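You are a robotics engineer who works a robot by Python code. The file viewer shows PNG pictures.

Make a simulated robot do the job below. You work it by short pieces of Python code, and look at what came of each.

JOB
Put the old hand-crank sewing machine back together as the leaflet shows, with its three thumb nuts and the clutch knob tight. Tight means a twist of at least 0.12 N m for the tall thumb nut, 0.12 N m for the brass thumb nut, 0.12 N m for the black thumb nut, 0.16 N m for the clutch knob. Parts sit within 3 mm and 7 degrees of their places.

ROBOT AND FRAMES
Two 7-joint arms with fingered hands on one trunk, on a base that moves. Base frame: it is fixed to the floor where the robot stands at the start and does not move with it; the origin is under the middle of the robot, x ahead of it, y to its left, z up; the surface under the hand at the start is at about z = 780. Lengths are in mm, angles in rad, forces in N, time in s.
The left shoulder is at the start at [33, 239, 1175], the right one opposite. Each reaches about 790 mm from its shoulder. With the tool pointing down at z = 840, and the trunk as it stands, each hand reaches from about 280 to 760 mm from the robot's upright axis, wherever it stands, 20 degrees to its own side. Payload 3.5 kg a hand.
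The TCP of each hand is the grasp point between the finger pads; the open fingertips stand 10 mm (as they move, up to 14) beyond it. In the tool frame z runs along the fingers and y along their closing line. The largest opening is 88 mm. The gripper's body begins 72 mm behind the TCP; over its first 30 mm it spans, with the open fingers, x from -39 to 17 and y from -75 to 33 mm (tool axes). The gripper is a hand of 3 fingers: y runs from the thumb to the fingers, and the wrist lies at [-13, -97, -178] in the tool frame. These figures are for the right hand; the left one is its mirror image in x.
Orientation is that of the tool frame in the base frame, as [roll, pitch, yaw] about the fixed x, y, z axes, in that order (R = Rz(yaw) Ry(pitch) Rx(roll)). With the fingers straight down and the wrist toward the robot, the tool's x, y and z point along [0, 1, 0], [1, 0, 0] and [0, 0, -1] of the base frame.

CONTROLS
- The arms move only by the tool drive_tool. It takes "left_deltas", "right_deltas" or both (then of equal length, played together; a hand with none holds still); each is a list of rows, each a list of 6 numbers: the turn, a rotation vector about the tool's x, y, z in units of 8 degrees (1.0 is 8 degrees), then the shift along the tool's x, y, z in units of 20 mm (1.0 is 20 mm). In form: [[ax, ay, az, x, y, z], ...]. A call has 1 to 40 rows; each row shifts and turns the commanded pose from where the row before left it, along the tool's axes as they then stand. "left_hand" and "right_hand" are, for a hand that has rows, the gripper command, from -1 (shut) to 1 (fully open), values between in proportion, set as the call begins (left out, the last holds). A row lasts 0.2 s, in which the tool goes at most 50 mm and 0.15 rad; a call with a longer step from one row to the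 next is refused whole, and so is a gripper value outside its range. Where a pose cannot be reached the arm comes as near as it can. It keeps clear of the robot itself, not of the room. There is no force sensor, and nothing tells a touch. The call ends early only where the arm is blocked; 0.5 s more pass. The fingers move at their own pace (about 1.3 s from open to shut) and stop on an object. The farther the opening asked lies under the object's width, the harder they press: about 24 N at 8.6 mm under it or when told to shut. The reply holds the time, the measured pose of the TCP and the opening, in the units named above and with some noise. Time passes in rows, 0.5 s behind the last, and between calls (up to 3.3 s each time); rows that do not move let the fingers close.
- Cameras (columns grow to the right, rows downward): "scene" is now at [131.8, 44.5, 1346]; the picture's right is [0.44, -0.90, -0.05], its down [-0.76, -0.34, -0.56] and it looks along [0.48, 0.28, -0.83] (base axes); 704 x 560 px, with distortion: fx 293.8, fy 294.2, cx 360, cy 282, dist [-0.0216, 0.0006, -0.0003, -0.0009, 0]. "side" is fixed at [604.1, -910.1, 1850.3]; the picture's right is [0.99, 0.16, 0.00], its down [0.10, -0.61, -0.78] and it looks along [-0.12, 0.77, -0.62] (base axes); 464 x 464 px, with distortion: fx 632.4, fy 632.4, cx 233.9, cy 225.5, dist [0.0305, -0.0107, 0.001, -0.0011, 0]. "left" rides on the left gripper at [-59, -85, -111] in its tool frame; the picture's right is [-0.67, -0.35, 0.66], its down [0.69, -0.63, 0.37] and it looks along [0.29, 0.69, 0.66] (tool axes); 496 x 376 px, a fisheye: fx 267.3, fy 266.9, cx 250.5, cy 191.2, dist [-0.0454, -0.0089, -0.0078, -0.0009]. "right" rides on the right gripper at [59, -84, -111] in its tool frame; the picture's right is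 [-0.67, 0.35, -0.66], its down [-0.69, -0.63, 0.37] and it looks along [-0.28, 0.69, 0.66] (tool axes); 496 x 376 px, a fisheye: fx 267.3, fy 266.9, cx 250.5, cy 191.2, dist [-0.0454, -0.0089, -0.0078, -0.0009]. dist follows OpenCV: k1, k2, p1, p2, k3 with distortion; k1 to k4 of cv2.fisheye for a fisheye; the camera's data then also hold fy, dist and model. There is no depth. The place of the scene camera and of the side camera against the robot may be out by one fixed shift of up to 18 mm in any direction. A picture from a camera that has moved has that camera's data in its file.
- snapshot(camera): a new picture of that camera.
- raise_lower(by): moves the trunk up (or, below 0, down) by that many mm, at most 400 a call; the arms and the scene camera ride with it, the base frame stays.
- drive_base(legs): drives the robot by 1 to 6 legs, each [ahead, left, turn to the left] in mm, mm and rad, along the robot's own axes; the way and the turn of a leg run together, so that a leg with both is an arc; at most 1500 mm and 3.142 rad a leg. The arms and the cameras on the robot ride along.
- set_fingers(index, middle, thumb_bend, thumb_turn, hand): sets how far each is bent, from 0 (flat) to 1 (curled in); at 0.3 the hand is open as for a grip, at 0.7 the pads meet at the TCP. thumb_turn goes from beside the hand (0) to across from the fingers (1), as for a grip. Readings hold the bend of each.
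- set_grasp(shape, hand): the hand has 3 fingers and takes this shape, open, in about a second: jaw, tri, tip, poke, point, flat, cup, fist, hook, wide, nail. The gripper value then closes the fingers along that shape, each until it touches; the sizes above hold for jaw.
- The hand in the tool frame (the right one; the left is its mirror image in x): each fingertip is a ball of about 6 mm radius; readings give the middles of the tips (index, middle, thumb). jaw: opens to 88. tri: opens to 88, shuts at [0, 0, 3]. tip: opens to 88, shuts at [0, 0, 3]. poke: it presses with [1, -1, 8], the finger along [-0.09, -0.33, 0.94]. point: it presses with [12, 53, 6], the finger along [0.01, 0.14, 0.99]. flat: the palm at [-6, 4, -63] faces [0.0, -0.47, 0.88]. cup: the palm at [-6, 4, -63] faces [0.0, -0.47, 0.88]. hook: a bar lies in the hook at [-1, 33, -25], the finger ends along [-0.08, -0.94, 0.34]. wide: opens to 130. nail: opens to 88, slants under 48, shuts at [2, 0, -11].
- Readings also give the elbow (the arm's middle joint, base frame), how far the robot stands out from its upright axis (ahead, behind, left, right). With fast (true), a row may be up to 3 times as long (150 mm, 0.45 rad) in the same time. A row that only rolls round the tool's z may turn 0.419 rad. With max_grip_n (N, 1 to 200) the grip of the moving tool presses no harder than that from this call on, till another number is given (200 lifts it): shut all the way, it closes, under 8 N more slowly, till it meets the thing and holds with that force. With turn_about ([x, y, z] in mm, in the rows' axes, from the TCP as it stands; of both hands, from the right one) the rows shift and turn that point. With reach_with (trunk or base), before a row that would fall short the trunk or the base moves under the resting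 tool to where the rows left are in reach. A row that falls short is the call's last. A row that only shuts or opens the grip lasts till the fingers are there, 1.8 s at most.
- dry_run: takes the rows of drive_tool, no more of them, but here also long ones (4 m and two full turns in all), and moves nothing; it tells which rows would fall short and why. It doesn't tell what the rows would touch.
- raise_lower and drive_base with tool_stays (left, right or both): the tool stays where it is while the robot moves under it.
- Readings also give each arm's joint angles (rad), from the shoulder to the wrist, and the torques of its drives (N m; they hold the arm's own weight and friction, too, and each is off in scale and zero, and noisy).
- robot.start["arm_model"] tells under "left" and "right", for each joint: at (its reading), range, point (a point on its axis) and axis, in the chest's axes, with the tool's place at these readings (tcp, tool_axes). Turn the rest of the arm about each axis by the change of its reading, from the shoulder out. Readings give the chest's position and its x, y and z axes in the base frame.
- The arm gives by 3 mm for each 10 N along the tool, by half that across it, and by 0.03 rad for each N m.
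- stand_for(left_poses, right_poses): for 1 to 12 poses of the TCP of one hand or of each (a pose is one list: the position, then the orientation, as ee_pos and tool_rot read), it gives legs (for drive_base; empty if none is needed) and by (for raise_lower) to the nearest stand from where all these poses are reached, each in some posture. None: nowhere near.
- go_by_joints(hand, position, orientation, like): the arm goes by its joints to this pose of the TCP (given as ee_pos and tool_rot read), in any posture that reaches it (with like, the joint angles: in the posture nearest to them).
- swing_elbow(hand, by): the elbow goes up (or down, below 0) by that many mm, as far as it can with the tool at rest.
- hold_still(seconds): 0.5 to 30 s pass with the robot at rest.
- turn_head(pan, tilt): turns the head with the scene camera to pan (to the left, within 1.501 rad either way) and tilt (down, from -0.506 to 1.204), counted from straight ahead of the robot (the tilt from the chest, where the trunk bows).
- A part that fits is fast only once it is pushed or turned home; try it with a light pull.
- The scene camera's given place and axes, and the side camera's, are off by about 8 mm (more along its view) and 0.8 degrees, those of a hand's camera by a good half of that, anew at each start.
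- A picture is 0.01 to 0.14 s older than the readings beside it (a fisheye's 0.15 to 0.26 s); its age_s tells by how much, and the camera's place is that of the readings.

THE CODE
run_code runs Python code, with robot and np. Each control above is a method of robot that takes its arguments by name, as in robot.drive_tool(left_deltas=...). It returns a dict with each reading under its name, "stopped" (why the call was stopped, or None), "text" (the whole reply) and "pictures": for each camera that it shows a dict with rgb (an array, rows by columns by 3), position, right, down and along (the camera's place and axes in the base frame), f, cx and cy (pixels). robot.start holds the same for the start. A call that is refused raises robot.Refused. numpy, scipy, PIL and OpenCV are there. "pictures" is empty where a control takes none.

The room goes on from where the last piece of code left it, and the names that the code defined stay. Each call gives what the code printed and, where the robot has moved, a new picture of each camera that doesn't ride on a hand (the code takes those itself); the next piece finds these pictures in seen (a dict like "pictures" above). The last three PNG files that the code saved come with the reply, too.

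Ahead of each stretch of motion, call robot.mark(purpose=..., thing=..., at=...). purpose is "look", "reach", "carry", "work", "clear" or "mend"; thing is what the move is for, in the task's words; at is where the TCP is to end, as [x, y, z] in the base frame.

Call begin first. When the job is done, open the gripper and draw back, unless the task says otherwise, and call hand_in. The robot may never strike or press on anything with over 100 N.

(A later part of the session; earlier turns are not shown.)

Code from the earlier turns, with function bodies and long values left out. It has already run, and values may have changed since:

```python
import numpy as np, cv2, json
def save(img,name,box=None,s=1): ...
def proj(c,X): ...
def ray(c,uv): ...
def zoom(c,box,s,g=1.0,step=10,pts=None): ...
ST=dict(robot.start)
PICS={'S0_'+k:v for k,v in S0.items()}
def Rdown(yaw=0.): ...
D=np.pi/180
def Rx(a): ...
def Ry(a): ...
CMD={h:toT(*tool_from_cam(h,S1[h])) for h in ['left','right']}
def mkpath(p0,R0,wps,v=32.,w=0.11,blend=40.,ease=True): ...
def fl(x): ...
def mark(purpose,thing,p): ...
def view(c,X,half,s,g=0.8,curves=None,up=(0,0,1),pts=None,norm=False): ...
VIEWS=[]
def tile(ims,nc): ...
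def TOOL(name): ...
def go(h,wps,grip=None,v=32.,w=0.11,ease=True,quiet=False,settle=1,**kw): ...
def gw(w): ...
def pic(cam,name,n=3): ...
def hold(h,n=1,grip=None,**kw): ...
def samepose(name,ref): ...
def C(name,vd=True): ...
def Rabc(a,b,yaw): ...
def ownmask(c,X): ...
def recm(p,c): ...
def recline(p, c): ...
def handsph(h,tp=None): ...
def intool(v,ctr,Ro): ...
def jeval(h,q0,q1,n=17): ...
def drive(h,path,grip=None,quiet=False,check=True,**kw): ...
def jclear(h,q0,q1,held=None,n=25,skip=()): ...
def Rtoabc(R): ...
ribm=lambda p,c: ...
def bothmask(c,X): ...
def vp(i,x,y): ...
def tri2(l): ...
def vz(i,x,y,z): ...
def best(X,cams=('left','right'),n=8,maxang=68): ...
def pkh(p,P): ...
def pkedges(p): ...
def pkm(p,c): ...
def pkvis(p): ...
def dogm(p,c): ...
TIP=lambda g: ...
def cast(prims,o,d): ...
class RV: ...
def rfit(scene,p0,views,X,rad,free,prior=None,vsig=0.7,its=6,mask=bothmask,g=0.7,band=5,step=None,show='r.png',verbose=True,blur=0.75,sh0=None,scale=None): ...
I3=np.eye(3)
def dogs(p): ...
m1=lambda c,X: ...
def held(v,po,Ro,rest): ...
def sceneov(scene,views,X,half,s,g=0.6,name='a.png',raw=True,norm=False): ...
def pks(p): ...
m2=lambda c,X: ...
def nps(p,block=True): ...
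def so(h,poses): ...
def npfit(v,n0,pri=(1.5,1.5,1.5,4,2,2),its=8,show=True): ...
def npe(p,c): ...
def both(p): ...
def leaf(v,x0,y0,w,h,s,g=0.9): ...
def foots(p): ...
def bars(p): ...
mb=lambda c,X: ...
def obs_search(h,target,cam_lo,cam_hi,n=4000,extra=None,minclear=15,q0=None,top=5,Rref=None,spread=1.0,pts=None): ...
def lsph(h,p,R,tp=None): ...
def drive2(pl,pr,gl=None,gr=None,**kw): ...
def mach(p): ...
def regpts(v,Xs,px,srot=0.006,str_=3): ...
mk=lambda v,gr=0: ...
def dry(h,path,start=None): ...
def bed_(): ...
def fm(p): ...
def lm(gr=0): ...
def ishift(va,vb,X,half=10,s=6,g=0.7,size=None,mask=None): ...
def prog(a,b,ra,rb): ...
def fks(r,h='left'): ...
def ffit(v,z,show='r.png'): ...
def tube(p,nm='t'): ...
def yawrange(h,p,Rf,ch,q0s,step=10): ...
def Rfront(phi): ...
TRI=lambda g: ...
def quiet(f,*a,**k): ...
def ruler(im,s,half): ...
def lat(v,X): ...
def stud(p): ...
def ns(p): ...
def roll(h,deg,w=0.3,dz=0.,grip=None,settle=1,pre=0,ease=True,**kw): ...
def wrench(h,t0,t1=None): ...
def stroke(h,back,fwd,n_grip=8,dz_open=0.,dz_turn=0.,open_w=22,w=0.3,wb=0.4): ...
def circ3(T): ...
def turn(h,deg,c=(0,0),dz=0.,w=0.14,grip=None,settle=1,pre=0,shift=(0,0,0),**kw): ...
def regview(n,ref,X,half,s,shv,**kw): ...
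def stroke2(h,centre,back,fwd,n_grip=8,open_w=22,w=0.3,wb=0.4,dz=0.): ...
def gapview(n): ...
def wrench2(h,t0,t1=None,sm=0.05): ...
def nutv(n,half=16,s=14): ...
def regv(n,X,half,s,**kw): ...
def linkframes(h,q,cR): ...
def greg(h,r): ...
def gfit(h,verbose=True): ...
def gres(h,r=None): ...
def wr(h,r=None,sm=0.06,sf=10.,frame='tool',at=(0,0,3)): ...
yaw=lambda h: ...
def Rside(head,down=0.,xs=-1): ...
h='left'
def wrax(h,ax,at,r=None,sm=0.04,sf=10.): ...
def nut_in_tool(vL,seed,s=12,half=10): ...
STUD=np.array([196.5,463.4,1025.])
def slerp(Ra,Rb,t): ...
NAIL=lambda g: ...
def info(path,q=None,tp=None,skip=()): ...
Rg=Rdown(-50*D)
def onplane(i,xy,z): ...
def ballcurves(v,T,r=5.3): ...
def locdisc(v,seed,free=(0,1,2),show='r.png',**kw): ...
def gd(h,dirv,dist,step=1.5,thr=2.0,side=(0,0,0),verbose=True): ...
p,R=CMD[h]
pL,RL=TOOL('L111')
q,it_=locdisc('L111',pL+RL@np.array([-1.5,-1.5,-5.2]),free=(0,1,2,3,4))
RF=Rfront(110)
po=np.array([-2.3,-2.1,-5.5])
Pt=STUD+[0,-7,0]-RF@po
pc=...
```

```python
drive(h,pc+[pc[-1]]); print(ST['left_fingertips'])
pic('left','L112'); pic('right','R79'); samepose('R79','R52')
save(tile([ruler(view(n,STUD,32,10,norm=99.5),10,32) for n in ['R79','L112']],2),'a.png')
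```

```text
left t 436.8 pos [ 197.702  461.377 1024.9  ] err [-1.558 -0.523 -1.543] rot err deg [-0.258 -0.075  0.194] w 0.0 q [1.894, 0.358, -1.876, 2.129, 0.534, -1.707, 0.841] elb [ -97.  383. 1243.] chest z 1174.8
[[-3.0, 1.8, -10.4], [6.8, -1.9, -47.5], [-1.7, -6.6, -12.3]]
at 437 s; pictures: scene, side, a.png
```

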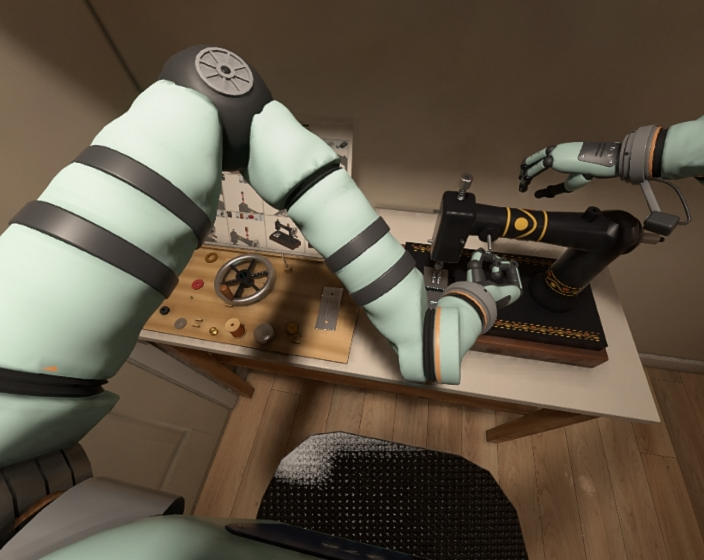

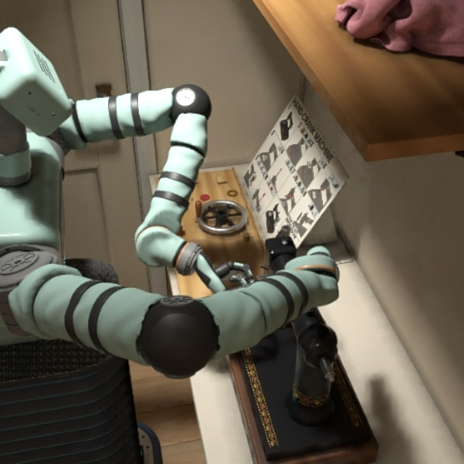

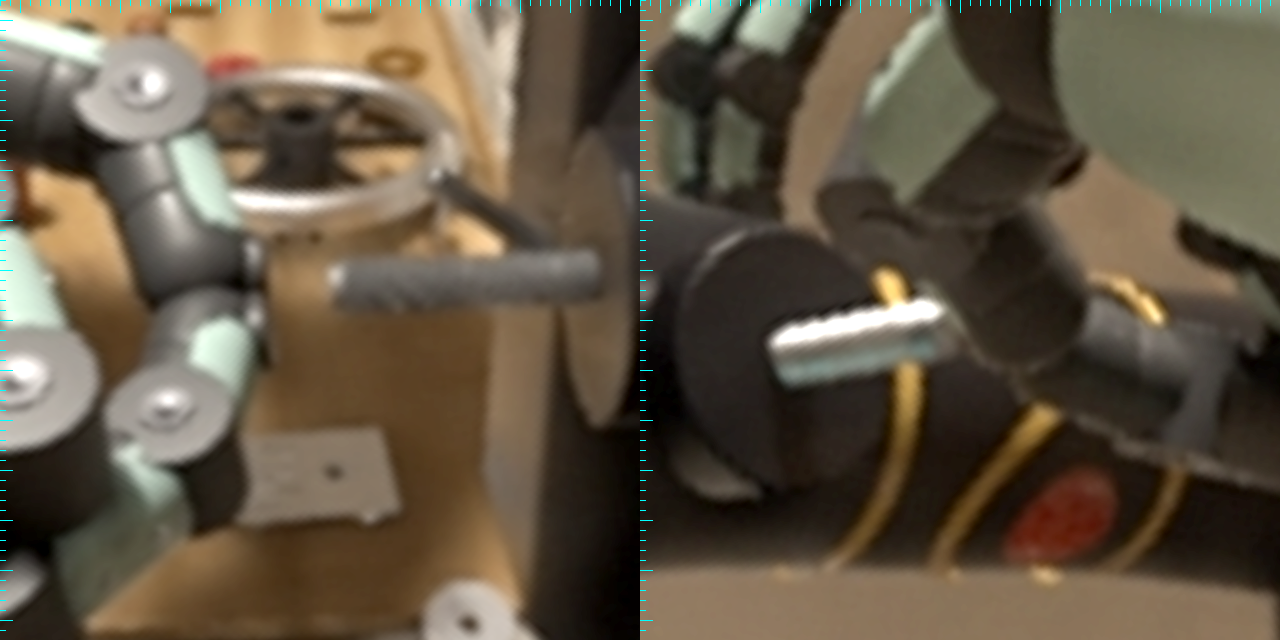

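```python
pic('scene','SC20'); pic('side','SD20')
save(tile([zoom(PICS['R79'],(0,0,496,376),2,step=0,g=0.8),zoom(PICS['L112'],(0,0,496,376),2,step=0,g=0.8)],2),'a.png')
save(zoom(PICS['SC20'],(280,230,600,430),4,step=0,g=0.8),'b.png')
```

```text
at 437 s; pictures: a.png, b.png
```

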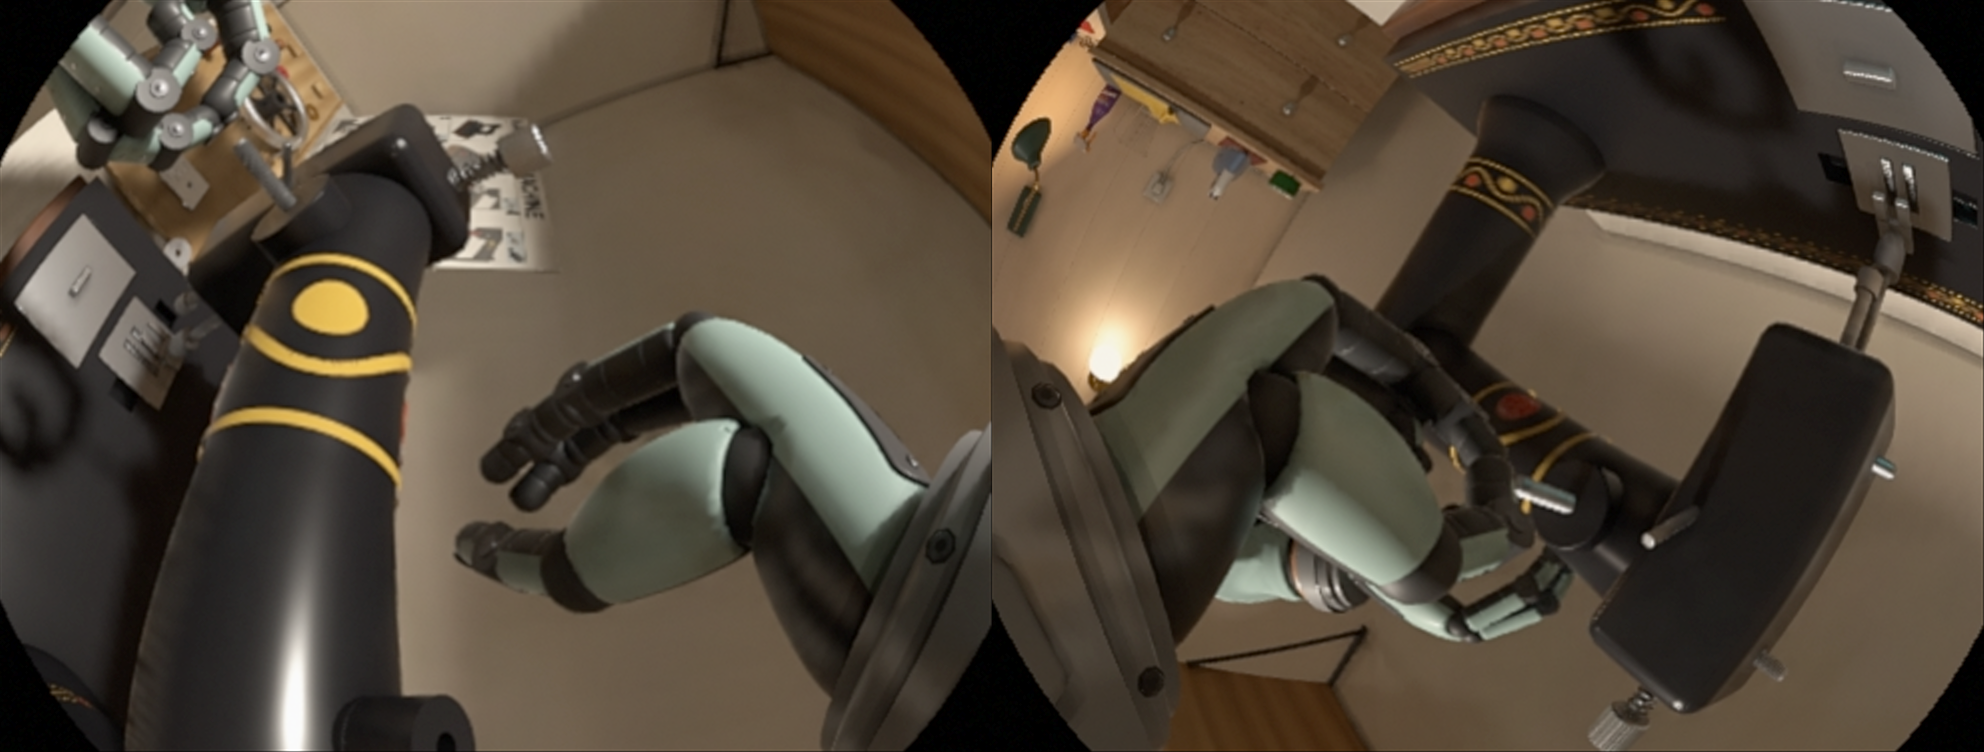

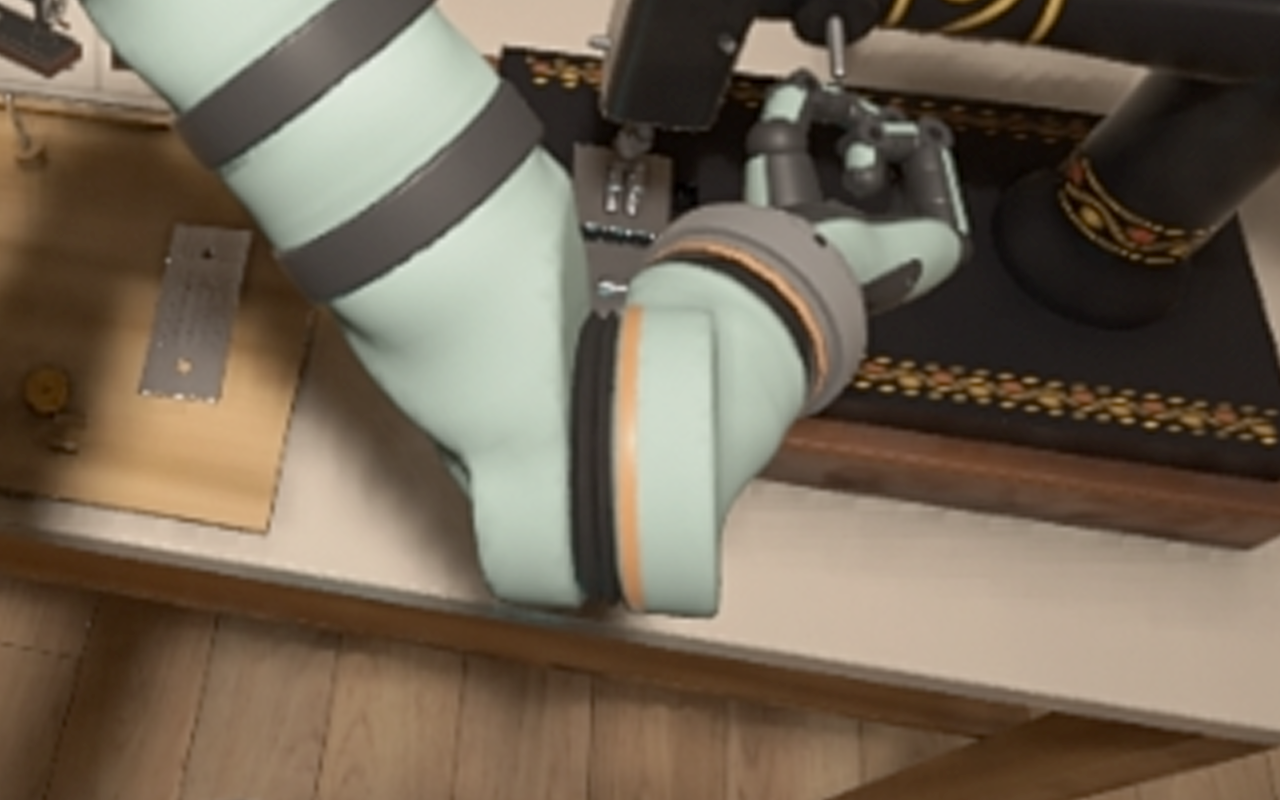

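```python
c=C('R79'); d=ray(c,(89.5,126))[0]
for z in (784,790): print(c['position']+d*(z-c['position'][2])/d[2])
Xd=c['position']+d*(790-c['position'][2])/d[2]
pic('right','R80',n=8); samepose('R80','R52')
save(tile([ruler(view('R80',Xd,60,6,norm=99.5),6,60),view('R77',Xd,60,6,norm=99.5)],2),'a.png')
```

```text
[-17.696 520.855 784.   ]
[-11.268 519.649 790.   ]
at 437 s; pictures: a.png
```

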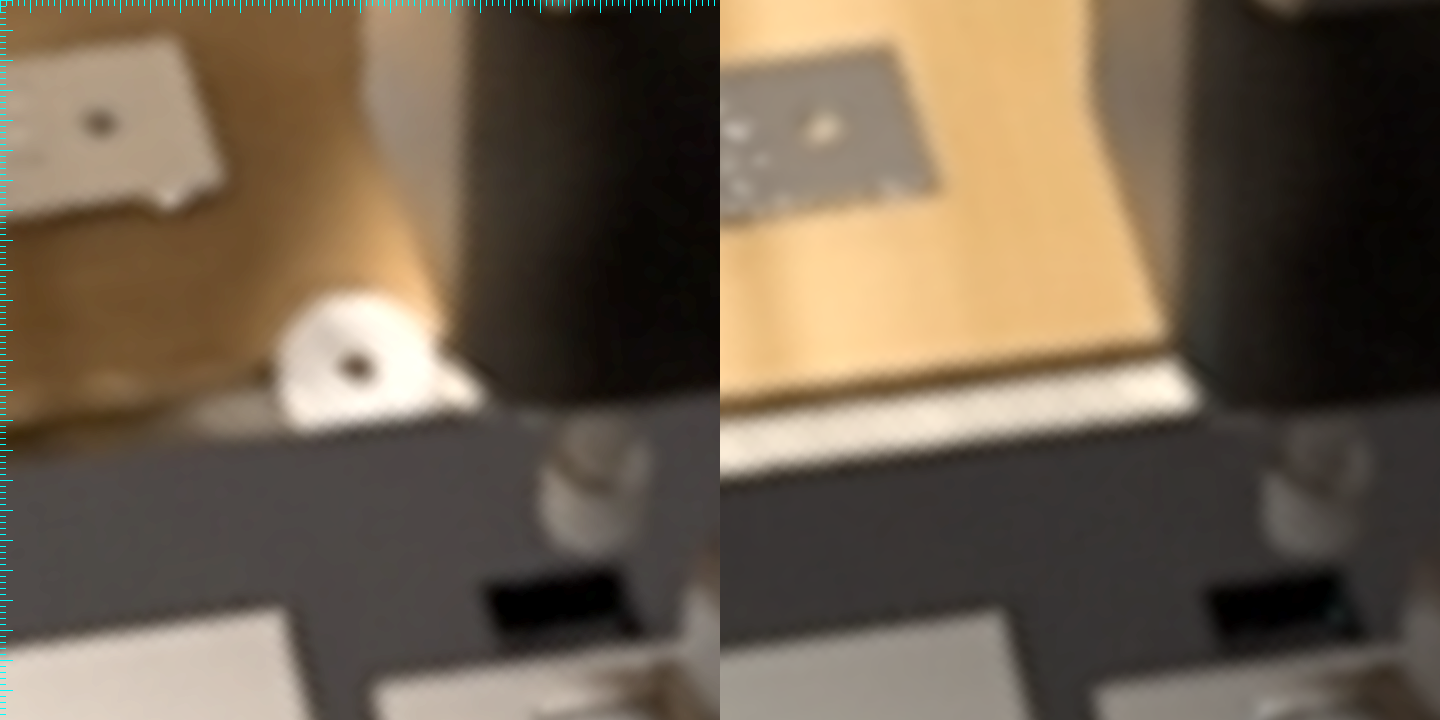

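```python
def studscene(p):
    return [('c',np.array([p[0],p[1]+p[4]/2,p[2]]),Rx(-90*D),(p[3],p[4]/2,0),'stud'),('c',np.array([p[0],p[1]+p[4]+6,p[2]]),Rx(-90*D),(p[5],6,0),'boss')]
ps=rfit(studscene,[196.5,463.4,1025,2.6,26.2,15],['R77'],STUD+[0,13,0],24,[1,2,3,4,5],vsig=0,blur=0.6,its=10,show='a.png')
ps2=rfit(studscene,ps,['L112'],STUD+[0,13,0],26,[0,1,2],prior=[3,3,3,1,1,1],vsig=0,blur=0.6,its=12,mask=lm(1),show='b.png')
print('stud tip in tool',intool('L112',ps2[:3],I3)[0],'-> cmd frame',CMD[h][0]+CMD[h][1]@intool('L112',ps2[:3],I3)[0])
D1b=np.array([-6,520,788.])
R0_=Rdown(0); p0,R0=CMD[h]
pd_=mkpath(p0,R0,[(p0+[-25,-20,-5],slerp(R0,R0_,0.08)),(np.array([35,455,935.]),slerp(R0,R0_,0.65)),(D1b+[0,0,60],R0_),(D1b+[0,0,22],R0_,18)],v=36,w=0.13)
info(pd_,tp=NAIL(50)); print(dry(h,pd_))
```

```text
rfit [ 196.5    464.669 1028.594    3.028   23.558   15.79 ] 
  sd [0.134 0.108 0.109 0.21  0.202] last step 0.09 sig [np.float64(11.6)] sh 
rfit [ 198.294  467.435 1025.314    3.028   23.558   15.79 ] 
  sd [0.398 0.571 0.134] last step 0.50 sig [np.float64(11.7)] sh 
stud tip in tool [ 0.944 -0.392  6.012] -> cmd frame [ 199.214  467.912 1027.464]
22 ok True [ 0.96  0.72 -1.18  1.81  0.86 -1.52  1.81] mg 0.25 (row 11, q4) min|q6| 1.52 elb [-277.  306. 1034.]
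clear: [('tenstud', (19.6, 'index', 1)), ('guide', (25.9, 'thumb', 0)), ('tray', (26.7, 'index', 21)), ('head', (26.9, 'index', 9))] | IK fail [] q end [ 0.959  0.725 -1.184  1.809  0.856 -1.524  1.811] mg 0.25
every row is in reach
at 437 s; pictures: scene, side, a.png, b.png
```

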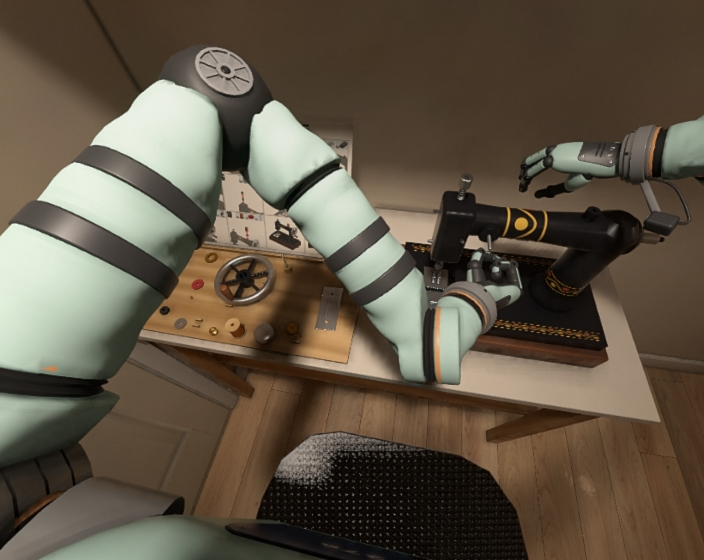

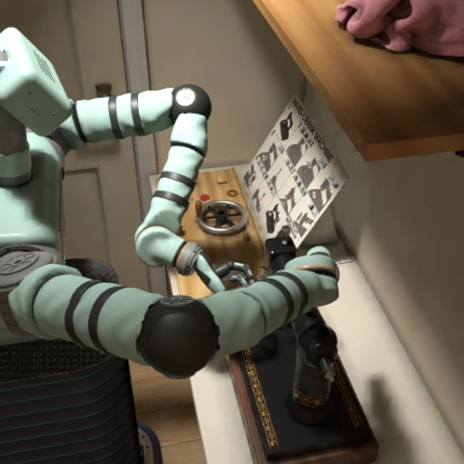

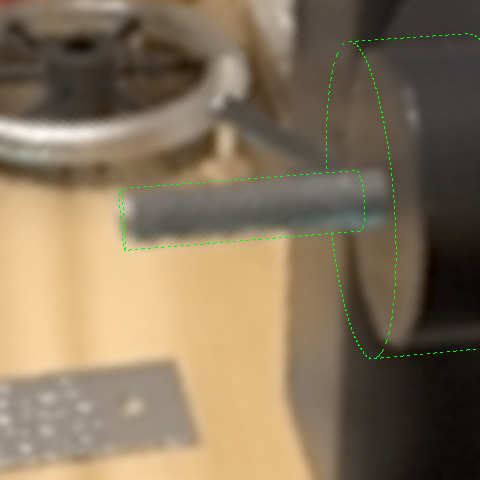

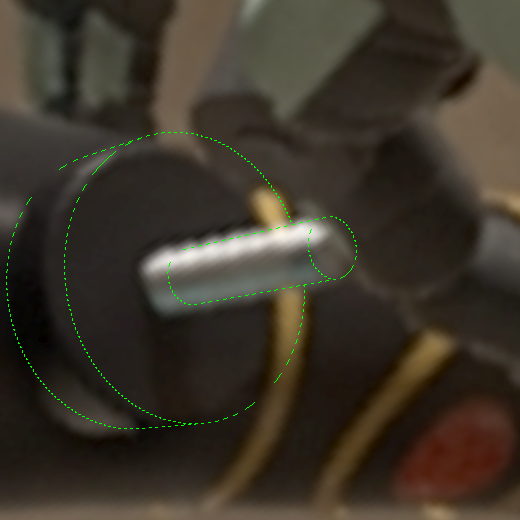

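```python
mark('mend','tension disc',D1b+[0,0,22])
drive(h,pd_+[pd_[-1]],grip=gw(37)); print(ST['left_fingertips'])
pic('left','L113'); pic('right','R81'); samepose('R81','R52'); pic('scene','SC21')
save(tile([ruler(view(n,D1b+[0,0,6],40,8,norm=99.5),8,40) for n in ['L113','R81']],2),'a.png')
```

```text
left t 442.2 pos [ -7.891 518.861 810.6  ] err [-1.891 -1.139  0.6  ] rot err deg [-0.034 -0.115  0.126] w 38.5 q [0.942, 0.724, -1.162, 1.829, 0.859, -1.553, 1.812] elb [-280.  304. 1028.] chest z 1173.7
[[-1.5, 25.2, -11.6], [8.6, -2.6, -40.0], [-0.8, -25.7, -11.8]]
at 442 s; pictures: scene, side, a.png
```

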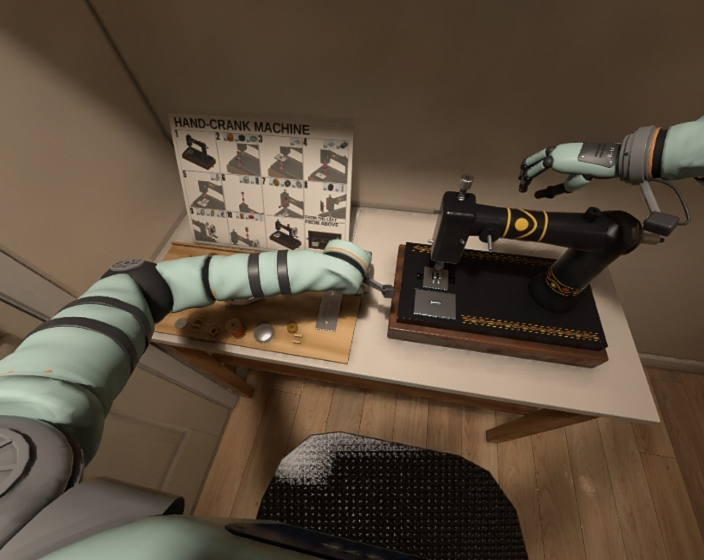

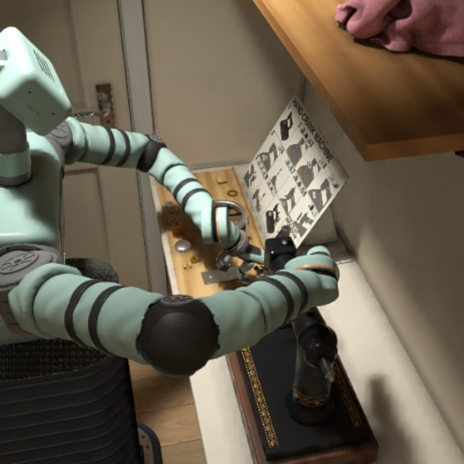

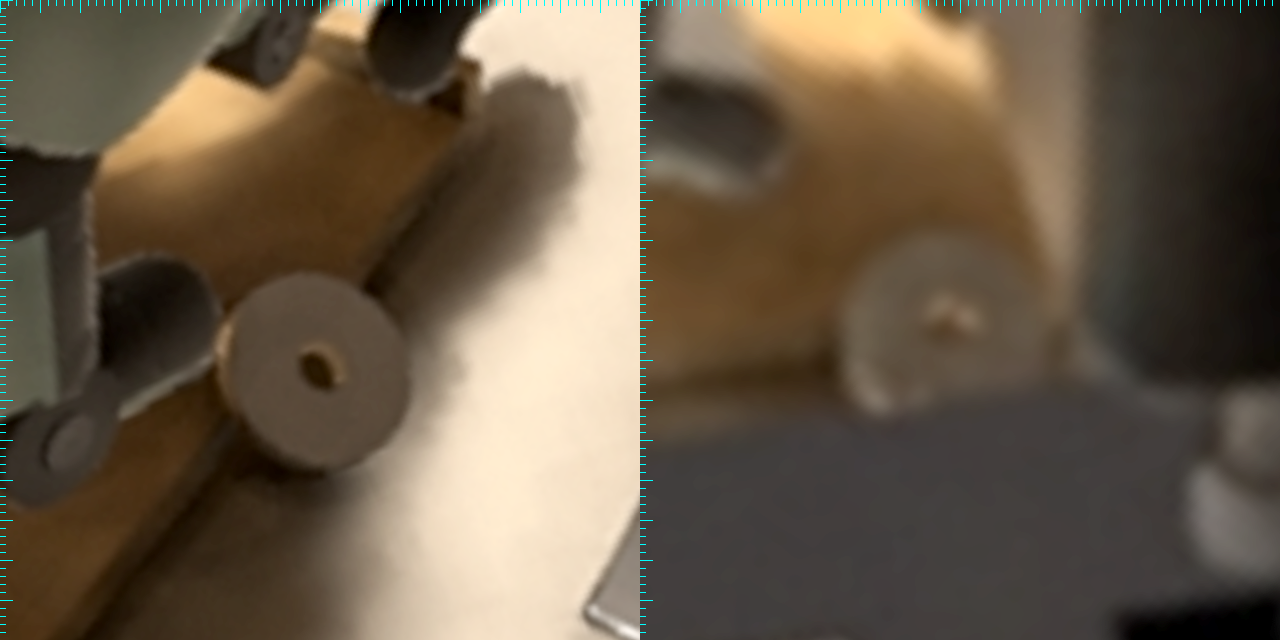

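```python
iL=len(VIEWS)-2
s0=onplane(iL,(320,369),791.); print(s0)
best_=None
for b0 in (25,35,45,55):
    n=Rabc(0,b0,0)[:,2]; q=quiet(rfit,tube,list(s0-n*2.9)+[0,b0,13.05,2.9,3.2],['L113'],s0,18,[0,1,2,3,4],prior=[5,5,2,10,15,1,1,1],vsig=0,blur=0.6,mask=lm(1),its=20,show=None); print(b0,q)
q=rfit(tube,q,['L113','R81'],s0,18,[0,1,2,3,4],prior=[5,5,2,10,15,1,1,1],vsig=[0,3],blur=0.6,mask=lm(1),its=15)
print('edge top',[onplane(iL,xy,788.5).round(1) for xy in [(80,605),(200,440),(365,270),(450,130)]])
print('edge bottom',[onplane(iL,xy,782).round(1) for xy in [(85,640),(232,440),(385,290),(470,140)]])
```

```text
[ -3.098 515.443 791.   ]
25 [ -6.303 518.403 784.46   -0.224  29.323  13.05    2.9     3.2  ]
35 [ -6.065 518.03  785.004  -0.439  30.807  13.05    2.9     3.2  ]
45 [ -5.52  517.143 786.33   -1.812  32.025  13.05    2.9     3.2  ]
55 [ -4.947 516.181 787.73   -2.235  34.319  13.05    2.9     3.2  ]
rfit [ -5.833 517.644 785.563  -1.377  31.23   13.05    2.9     3.2  ] 
  sd [0.076 0.114 0.16  0.263 0.298] last step 1.50 sig [np.float64(4.0), np.float64(4.7)] sh [[0.0, 0.0, 0.0], [2.6, 0.2, -2.0]]
edge top [array([ -9. , 475.2, 788.5]), array([-10.6, 500.1, 788.5]), array([ -8. , 534.3, 788.5]), array([-11.6, 564.7, 788.5])]
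edge bottom [array([ -8.6, 474.1, 782. ]), array([-10.1, 505.6, 782. ]), array([ -6.5, 537.6, 782. ]), array([-10.9, 570.8, 782. ])]
at 442 s; pictures: r.png
```

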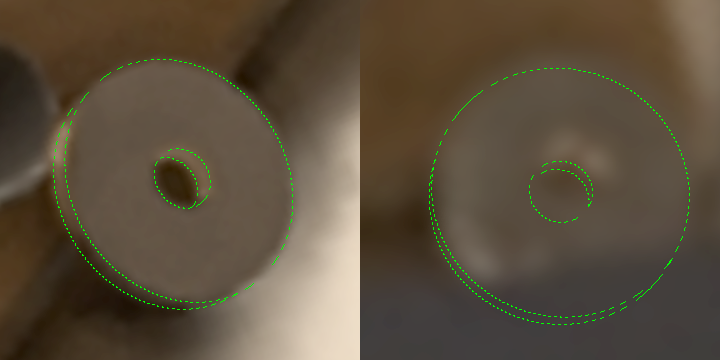

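```python
qd=np.array([-5.3,516.8,786.8,-1.5,32.5,13.05,2.9,3.2]); cm=qd[:3]+Rabc(qd[3],qd[4],0)[:,2]*1.45
it_=intool('L113',cm,I3)[0]; print(it_); p,R=CMD[h]
tg=p+R@(it_-np.array([-1.5+0.8,-0.2,-11.0+1.5])); print('grasp cmd',tg)
go(h,[(tg+[0,0,20],R),(tg+[0,0,10],R)],v=10,settle=1)
pic('left','L114')
save(ruler(view('L114',cm,30,14,g=0.55,norm=99.5),14,30),'a.png')
q=rfit(tube,qd,['L113','L114'],cm,18,[0,1,2,3,4],prior=[5,5,3,10,15,1,1,1],vsig=[0.6,0],blur=0.6,mask=lm(1),its=25)
```

```text
[-4.451 -2.054 20.954]
grasp cmd [ -2.249 518.146 779.546]
left t 443.5 pos [ -4.11  518.407 789.   ] err [-1.861  0.261 -0.546] rot err deg [-0.034 -0.115  0.126] w 38.5 q [0.934, 0.698, -1.201, 1.778, 0.806, -1.499, 1.815] elb [-275.  302. 1020.] chest z 1173.3
rfit [ -5.795 518.461 783.597  -0.363  28.988  13.05    2.9     3.2  ] 
  sd [0.111 0.166 0.21  0.249 0.262] last step 0.10 sig [np.float64(3.9), np.float64(5.9)] sh [[0.6, -0.1, -0.7], [0.0, 0.0, 0.0]]
at 444 s; pictures: scene, side, a.png, r.png
```

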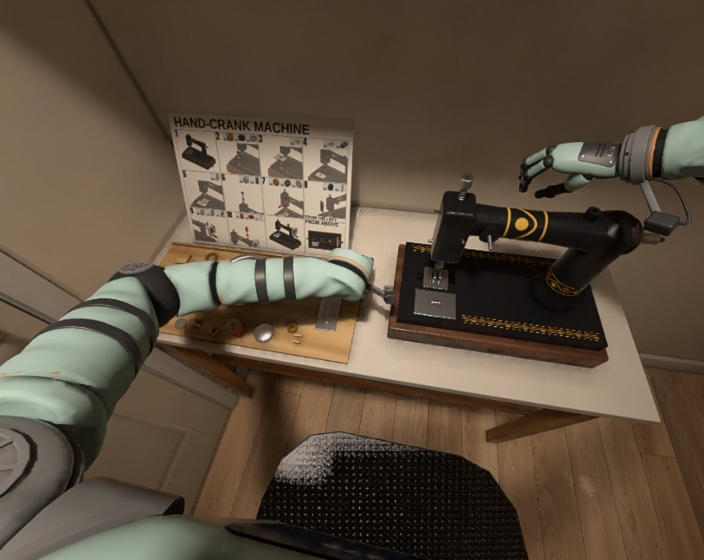

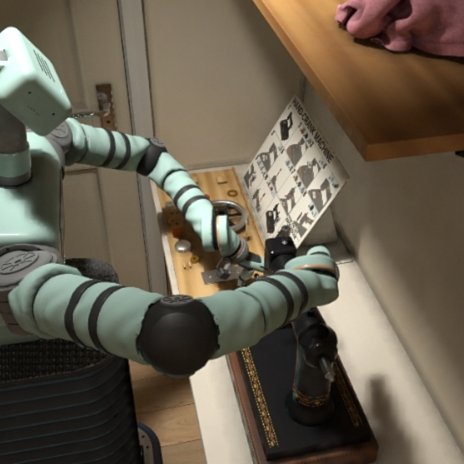

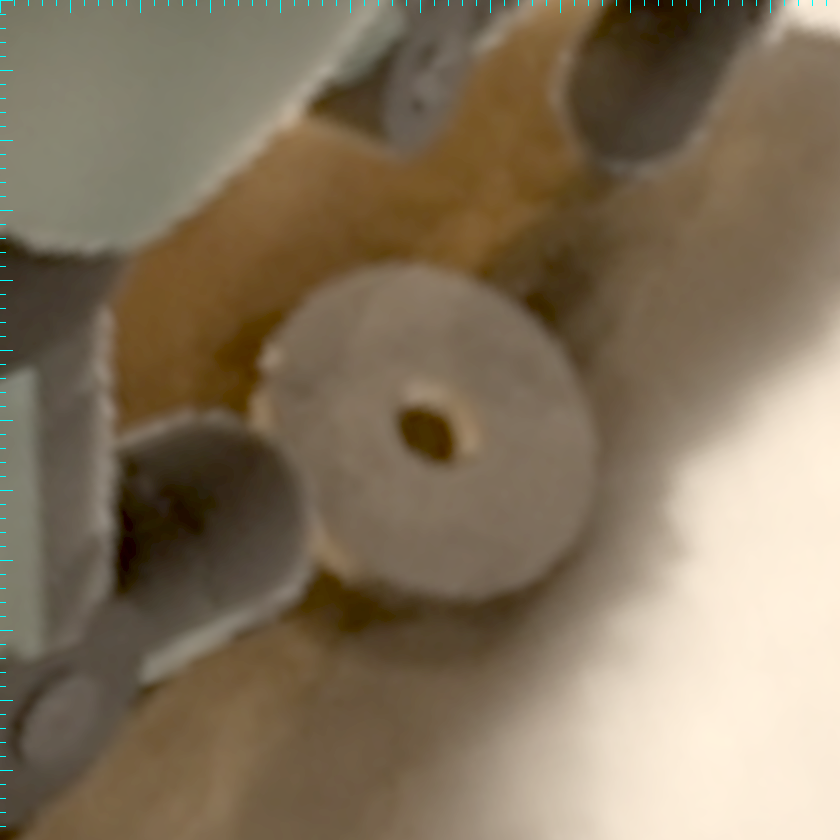

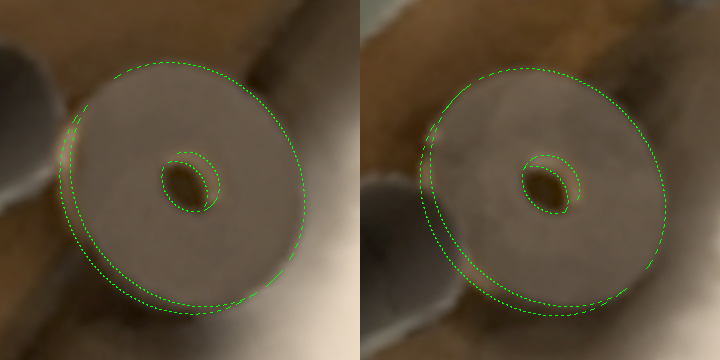

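```python
cm=q[:3]+Rabc(q[3],q[4],0)[:,2]*1.45; it_=intool('L114',cm,I3)[0]; print(cm,it_)
d=R@(it_-np.array([-1.6,-0.2,-11.0+1.5])); print(d)
p,R=CMD[h]
go(h,[(p+d*[1,1,0.4],R),(p+d+[0,0,2.0],R)],v=5,ease=False,settle=1); print(wr(h,frame='table',sm=.03)[0])
pic('left','L115'); q=rfit(tube,q,['L115'],cm,18,[0,1,2],prior=[5,5,2,10,15,1,1,1],vsig=0,blur=0.6,mask=lm(1),its=20)
cm=q[:3]+Rabc(q[3],q[4],0)[:,2]*1.45; print(intool('L115',cm,I3)[0],ST['left_fingertips'])
save(ruler(view('L115',cm,30,14,g=0.55,norm=99.5),14,30),'a.png')
```

```text
[ -5.092 518.469 784.865] [0.863 0.008 5.031]
[ -2.463   0.208 -14.531]
left t 444.5 pos [ -5.503 519.249 778.6  ] err [-0.791  0.895  1.585] rot err deg [-0.034 -0.115  0.126] w 38.5 q [0.918, 0.689, -1.21, 1.752, 0.773, -1.468, 1.805] elb [-273.  299. 1016.] chest z 1172.4
[ 1.5 -0.3  2.1]
rfit [ -5.701 518.875 783.225  -0.363  28.988  13.05    2.9     3.2  ] 
  sd [0.125 0.17  0.208] last step 0.03 sig [np.float64(6.2)] sh 
[-0.943 -0.192 -6.999] [[-1.5, 25.2, -11.6], [8.6, -2.6, -40.0], [-0.8, -25.7, -11.8]]
at 445 s; pictures: scene, side, r.png, a.png
```

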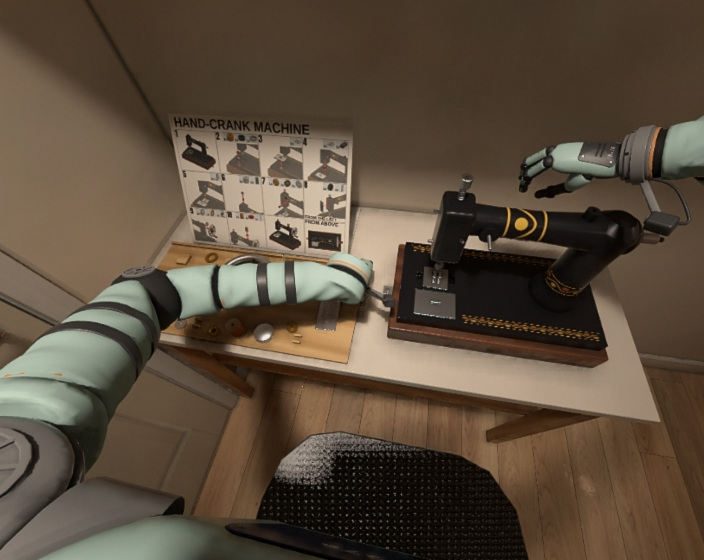

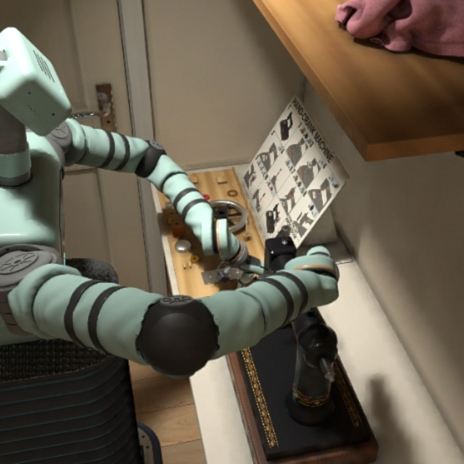

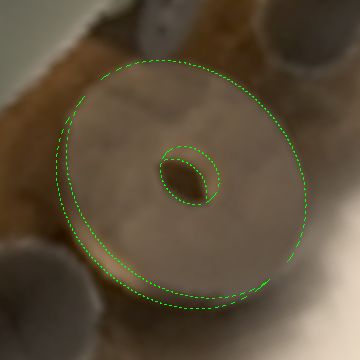

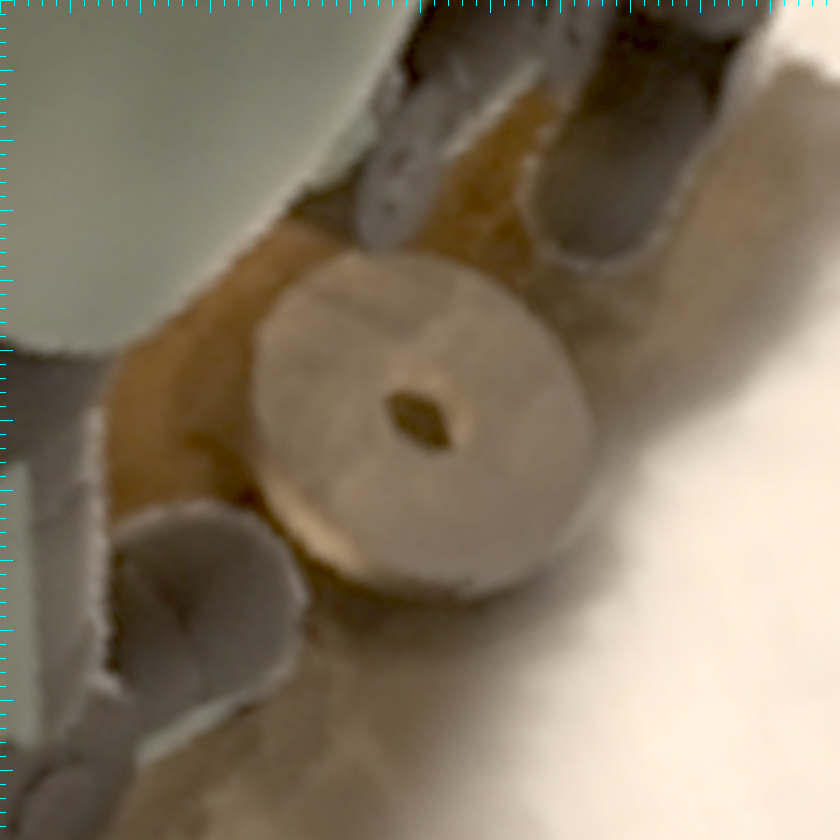

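```python
gd(h,[0,0,-1],2.0,2.0,thr=3,side=(0.3,0,0))
pic('left','L116'); q=rfit(tube,q,['L116'],cm,18,[0,1,2],prior=[5,5,2,10,15,1,1,1],vsig=0,blur=0.6,mask=lm(1),its=20)
cm=q[:3]+Rabc(q[3],q[4],0)[:,2]*1.45; print(intool('L116',cm,I3)[0],ST['left_fingertips'])
```

```text
s 2.0 cmd [ -4.4 518.4 775. ] err [-0.3 -0.4  1. ] F [ 2.7 -0.3  3.7] [-1.5, 25.2, -11.6] [-0.9, -25.6, -11.1]
rfit [ -5.587 517.888 784.093  -0.363  28.988  13.05    2.9     3.2  ] 
  sd [0.13  0.2   0.251] last step 0.02 sig [np.float64(7.3)] sh 
[-0.869  0.07  -8.879] [[-1.5, 25.2, -11.6], [8.6, -2.6, -40.0], [-0.9, -25.6, -11.1]]
at 445 s; pictures: scene, side, r.png
```

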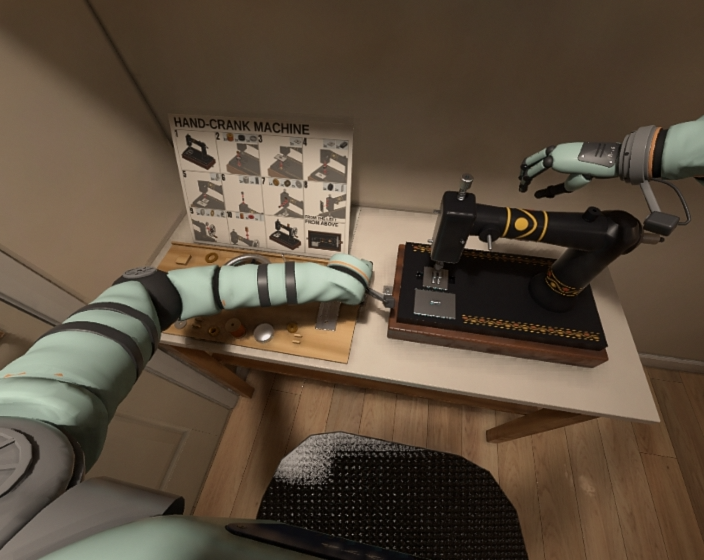

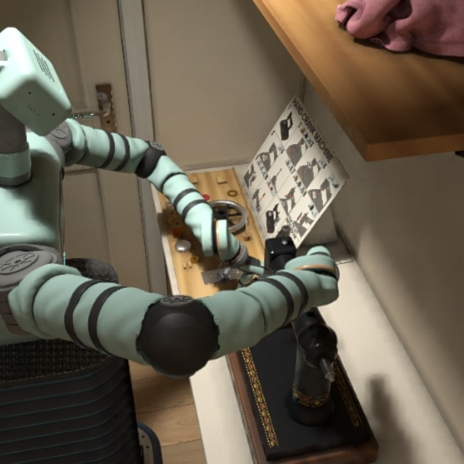

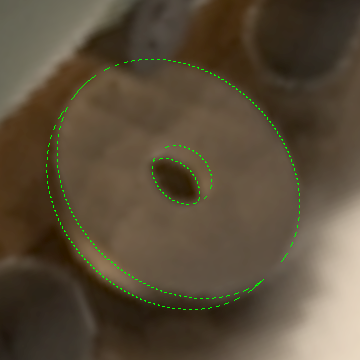

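```python
p,R=CMD[h]
drive(h,[(p+[0,0,0.4],R)]*4,grip=-1,max_grip_n=4); print(ST['left_fingertips'],wr(h,frame='table',sm=.03)[0])
pic('left','L117'); q=rfit(tube,q,['L117'],cm,18,[0,1,2,3,4],prior=[5,5,2,10,15,1,1,1],vsig=0,blur=0.6,mask=lm(1),its=20)
cm=q[:3]+Rabc(q[3],q[4],0)[:,2]*1.45; print(intool('L117',cm,I3)[0])
save(ruler(view('L117',cm,30,14,g=0.55,norm=99.5),14,30),'a.png')
```

```text
left t 446.3 pos [ -4.671 517.763 775.8  ] err [-0.259 -0.591  0.385] rot err deg [-0.034 -0.     0.241] w 20.6 q [0.916, 0.684, -1.21, 1.749, 0.768, -1.468, 1.808] elb [-271.  300. 1014.] chest z 1172.4
[[-2.2, 14.3, -11.2], [7.6, -2.5, -41.5], [-1.8, -18.8, -12.4]] [ 1.  -1.4  1.5]
rfit [ -5.612 516.488 782.936  -1.404  21.548  13.05    2.9     3.2  ] 
  sd [0.2   0.309 0.358 0.529 0.522] last step 0.12 sig [np.float64(5.5)] sh 
[-0.678 -0.941 -8.103]
at 446 s; pictures: scene, side, r.png, a.png
```

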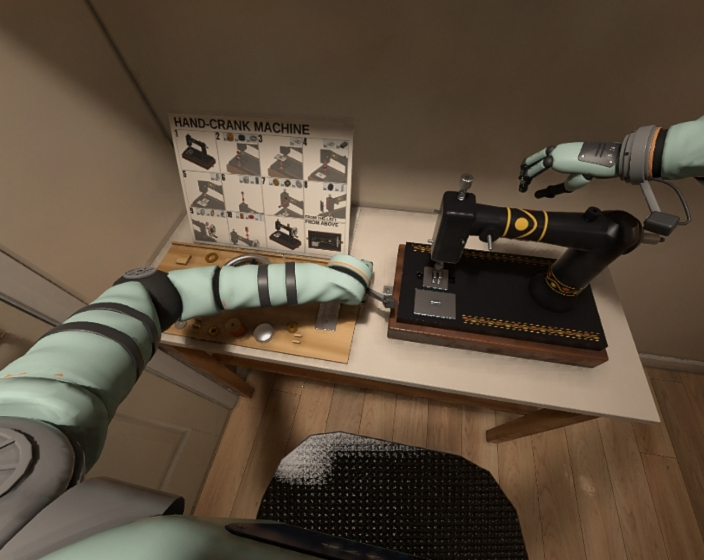

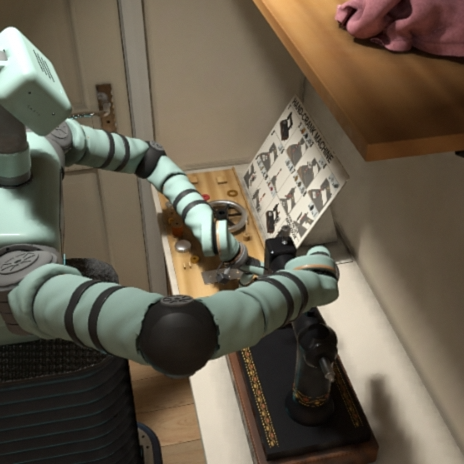

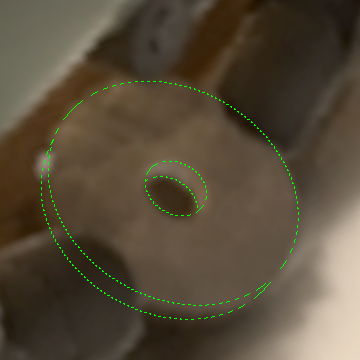

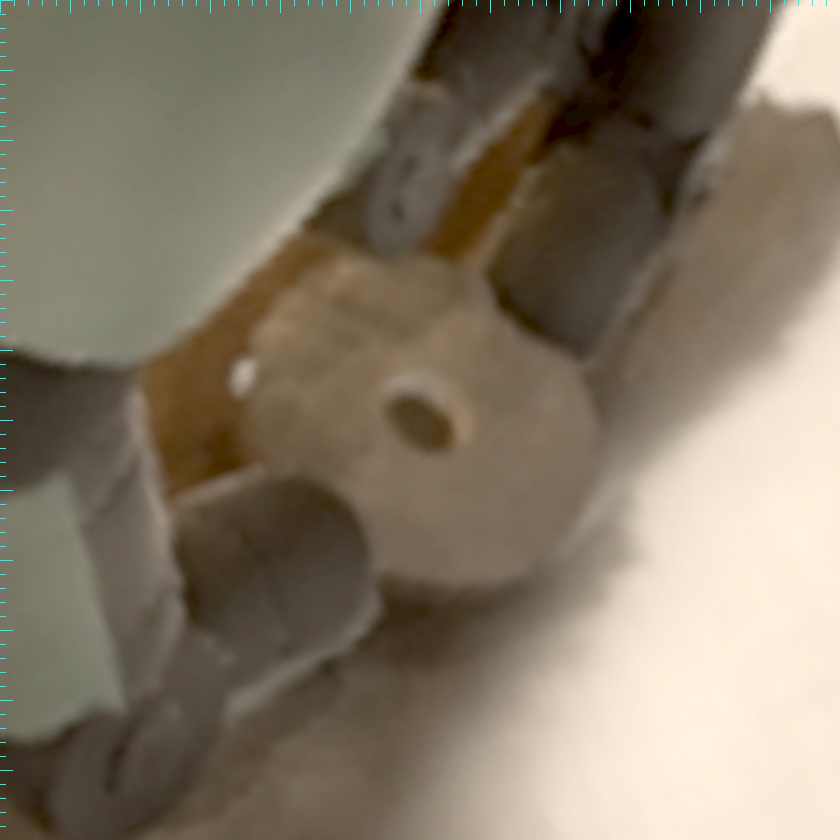

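```python
def discfit(v,po,Ro,free=(0,1,2,3,4),show='r.png',rest=(13.05,2.9,3.2),prior=(3,3,3,12,12,1,1,1),its=25):
    """po: middle of the part in the tool, Ro: its rotation in the tool (z = away from the hand)"""
    def sc(p):
        R=Rt_@Rx(p[3]*D)@Ry(p[4]*D)@Ro; return [('c',pt_+Rt_@p[:3],R,(p[5],p[6]/2,p[7]),'t')]
    pt_,Rt_=TOOL(v)
    p=rfit(sc,np.r_[po,0,0,rest],[v],pt_+Rt_@po,rest[0]+5,list(free),prior=list(prior),vsig=0,blur=0.6,mask=lm(1),its=its,show=show,verbose=False)
    Rn=Rx(p[3]*D)@Ry(p[4]*D)@Ro; print(v,'in tool',p[:3].round(1),'axis',Rn[:,2].round(3),'tilt x,y deg',(np.arcsin(Rn[:2,2])/D).round(1)); return p[:3],Rn
p,R=CMD[h]
drive(h,[(p+[x,0,z],R) for x,z in ((0.5,4),(0,12),(-6,18),(-16,20))]); print(ST['left_fingertips'])
pic('left','L118'); po,Ro=discfit('L118',np.array([-0.8,-1.2,-8.1]),Ry(15*D),show='a.png')
hold(h,6,quiet=True); print(ST['clock'],ST['left_fingertips'],ST['left_width'])
pic('left','L119'); po,Ro=discfit('L119',po,Ro,show='b.png')
```

```text
left t 447.5 pos [-21.853 517.785 793.6  ] err [-1.441 -0.569 -1.815] rot err deg [ 0.091 -0.114  0.126] w 19.3 q [0.916, 0.752, -1.18, 1.82, 0.812, -1.489, 1.796] elb [-289.  297. 1028.] chest z 1173.0
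[[-2.3, 13.6, -10.2], [7.8, -2.4, -44.9], [-1.8, -17.4, -12.3]]
L118 in tool [ -1.9  -2.2 -11. ] axis [ 0.408 -0.044  0.912] tilt x,y deg [24.1 -2.5]
448.8 [[-2.3, 13.6, -10.2], [7.8, -2.4, -44.9], [-1.8, -17.4, -12.3]] 19.3
L119 in tool [ -1.7  -1.9 -10.6] axis [ 0.422 -0.037  0.906] tilt x,y deg [25.  -2.1]
at 449 s; pictures: scene, side, a.png, b.png
```

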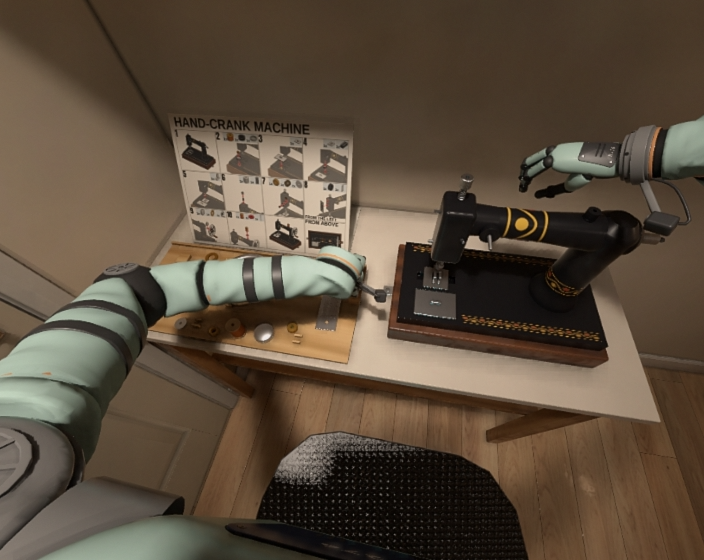

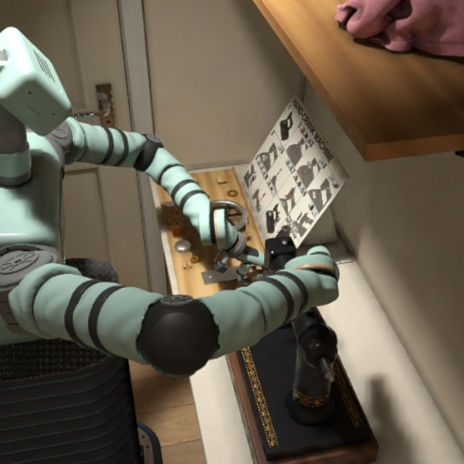

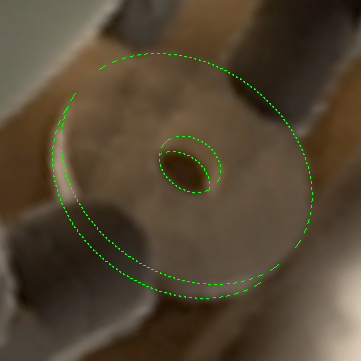

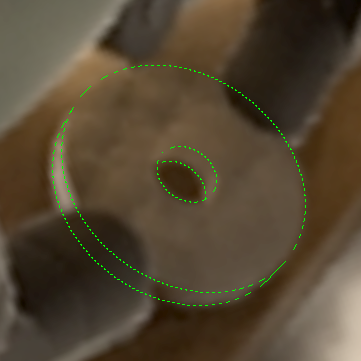

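```python
pL,RL=TOOL('L118'); px=np.round(proj(C('L118'),pL+RL@po)[0]).astype(int)
save(tile([zoom(PICS[n],(px[0]-36,px[1]-36,px[0]+36,px[1]+36),7,g=0.6,step=10) for n in ['L117','L118','L119']],3),'a.png')
# stud seen from the left hand, with the right length
ps2=rfit(studscene,[197.5,466.5,1025,2.65,26.2,15],['L112'],STUD+[0,15,0],26,[0,1,2,4],prior=[3,3,3,1,1,1],vsig=0,blur=0.6,its=25,mask=lm(1),show='b.png')
c_,R_=PICS['L112']['cmd']; st_=intool('L112',ps2[:3],I3)[0]; print(st_,c_+R_@st_)
ps=rfit(studscene,[196.5,465,1028,2.65,26.2,15],['R79'],STUD+[0,13,0],24,[1,2,3,4,5],vsig=0,blur=0.6,its=20,show='c.png')
```

```text
rfit [ 194.312  464.274 1023.934    2.65    25.484   15.   ] 
  sd [0.168 0.464 0.061 0.427] last step 0.02 sig [np.float64(7.6)] sh 
[-1.73  -3.672  2.874] [ 195.218  464.774 1026.073]
rfit [ 196.5    464.744 1028.895    2.76    26.142   14.745] 
  sd [0.074 0.126 0.135 0.097 0.13 ] last step 0.04 sig [np.float64(7.3)] sh
at 449 s; pictures: a.png, b.png, c.png
```

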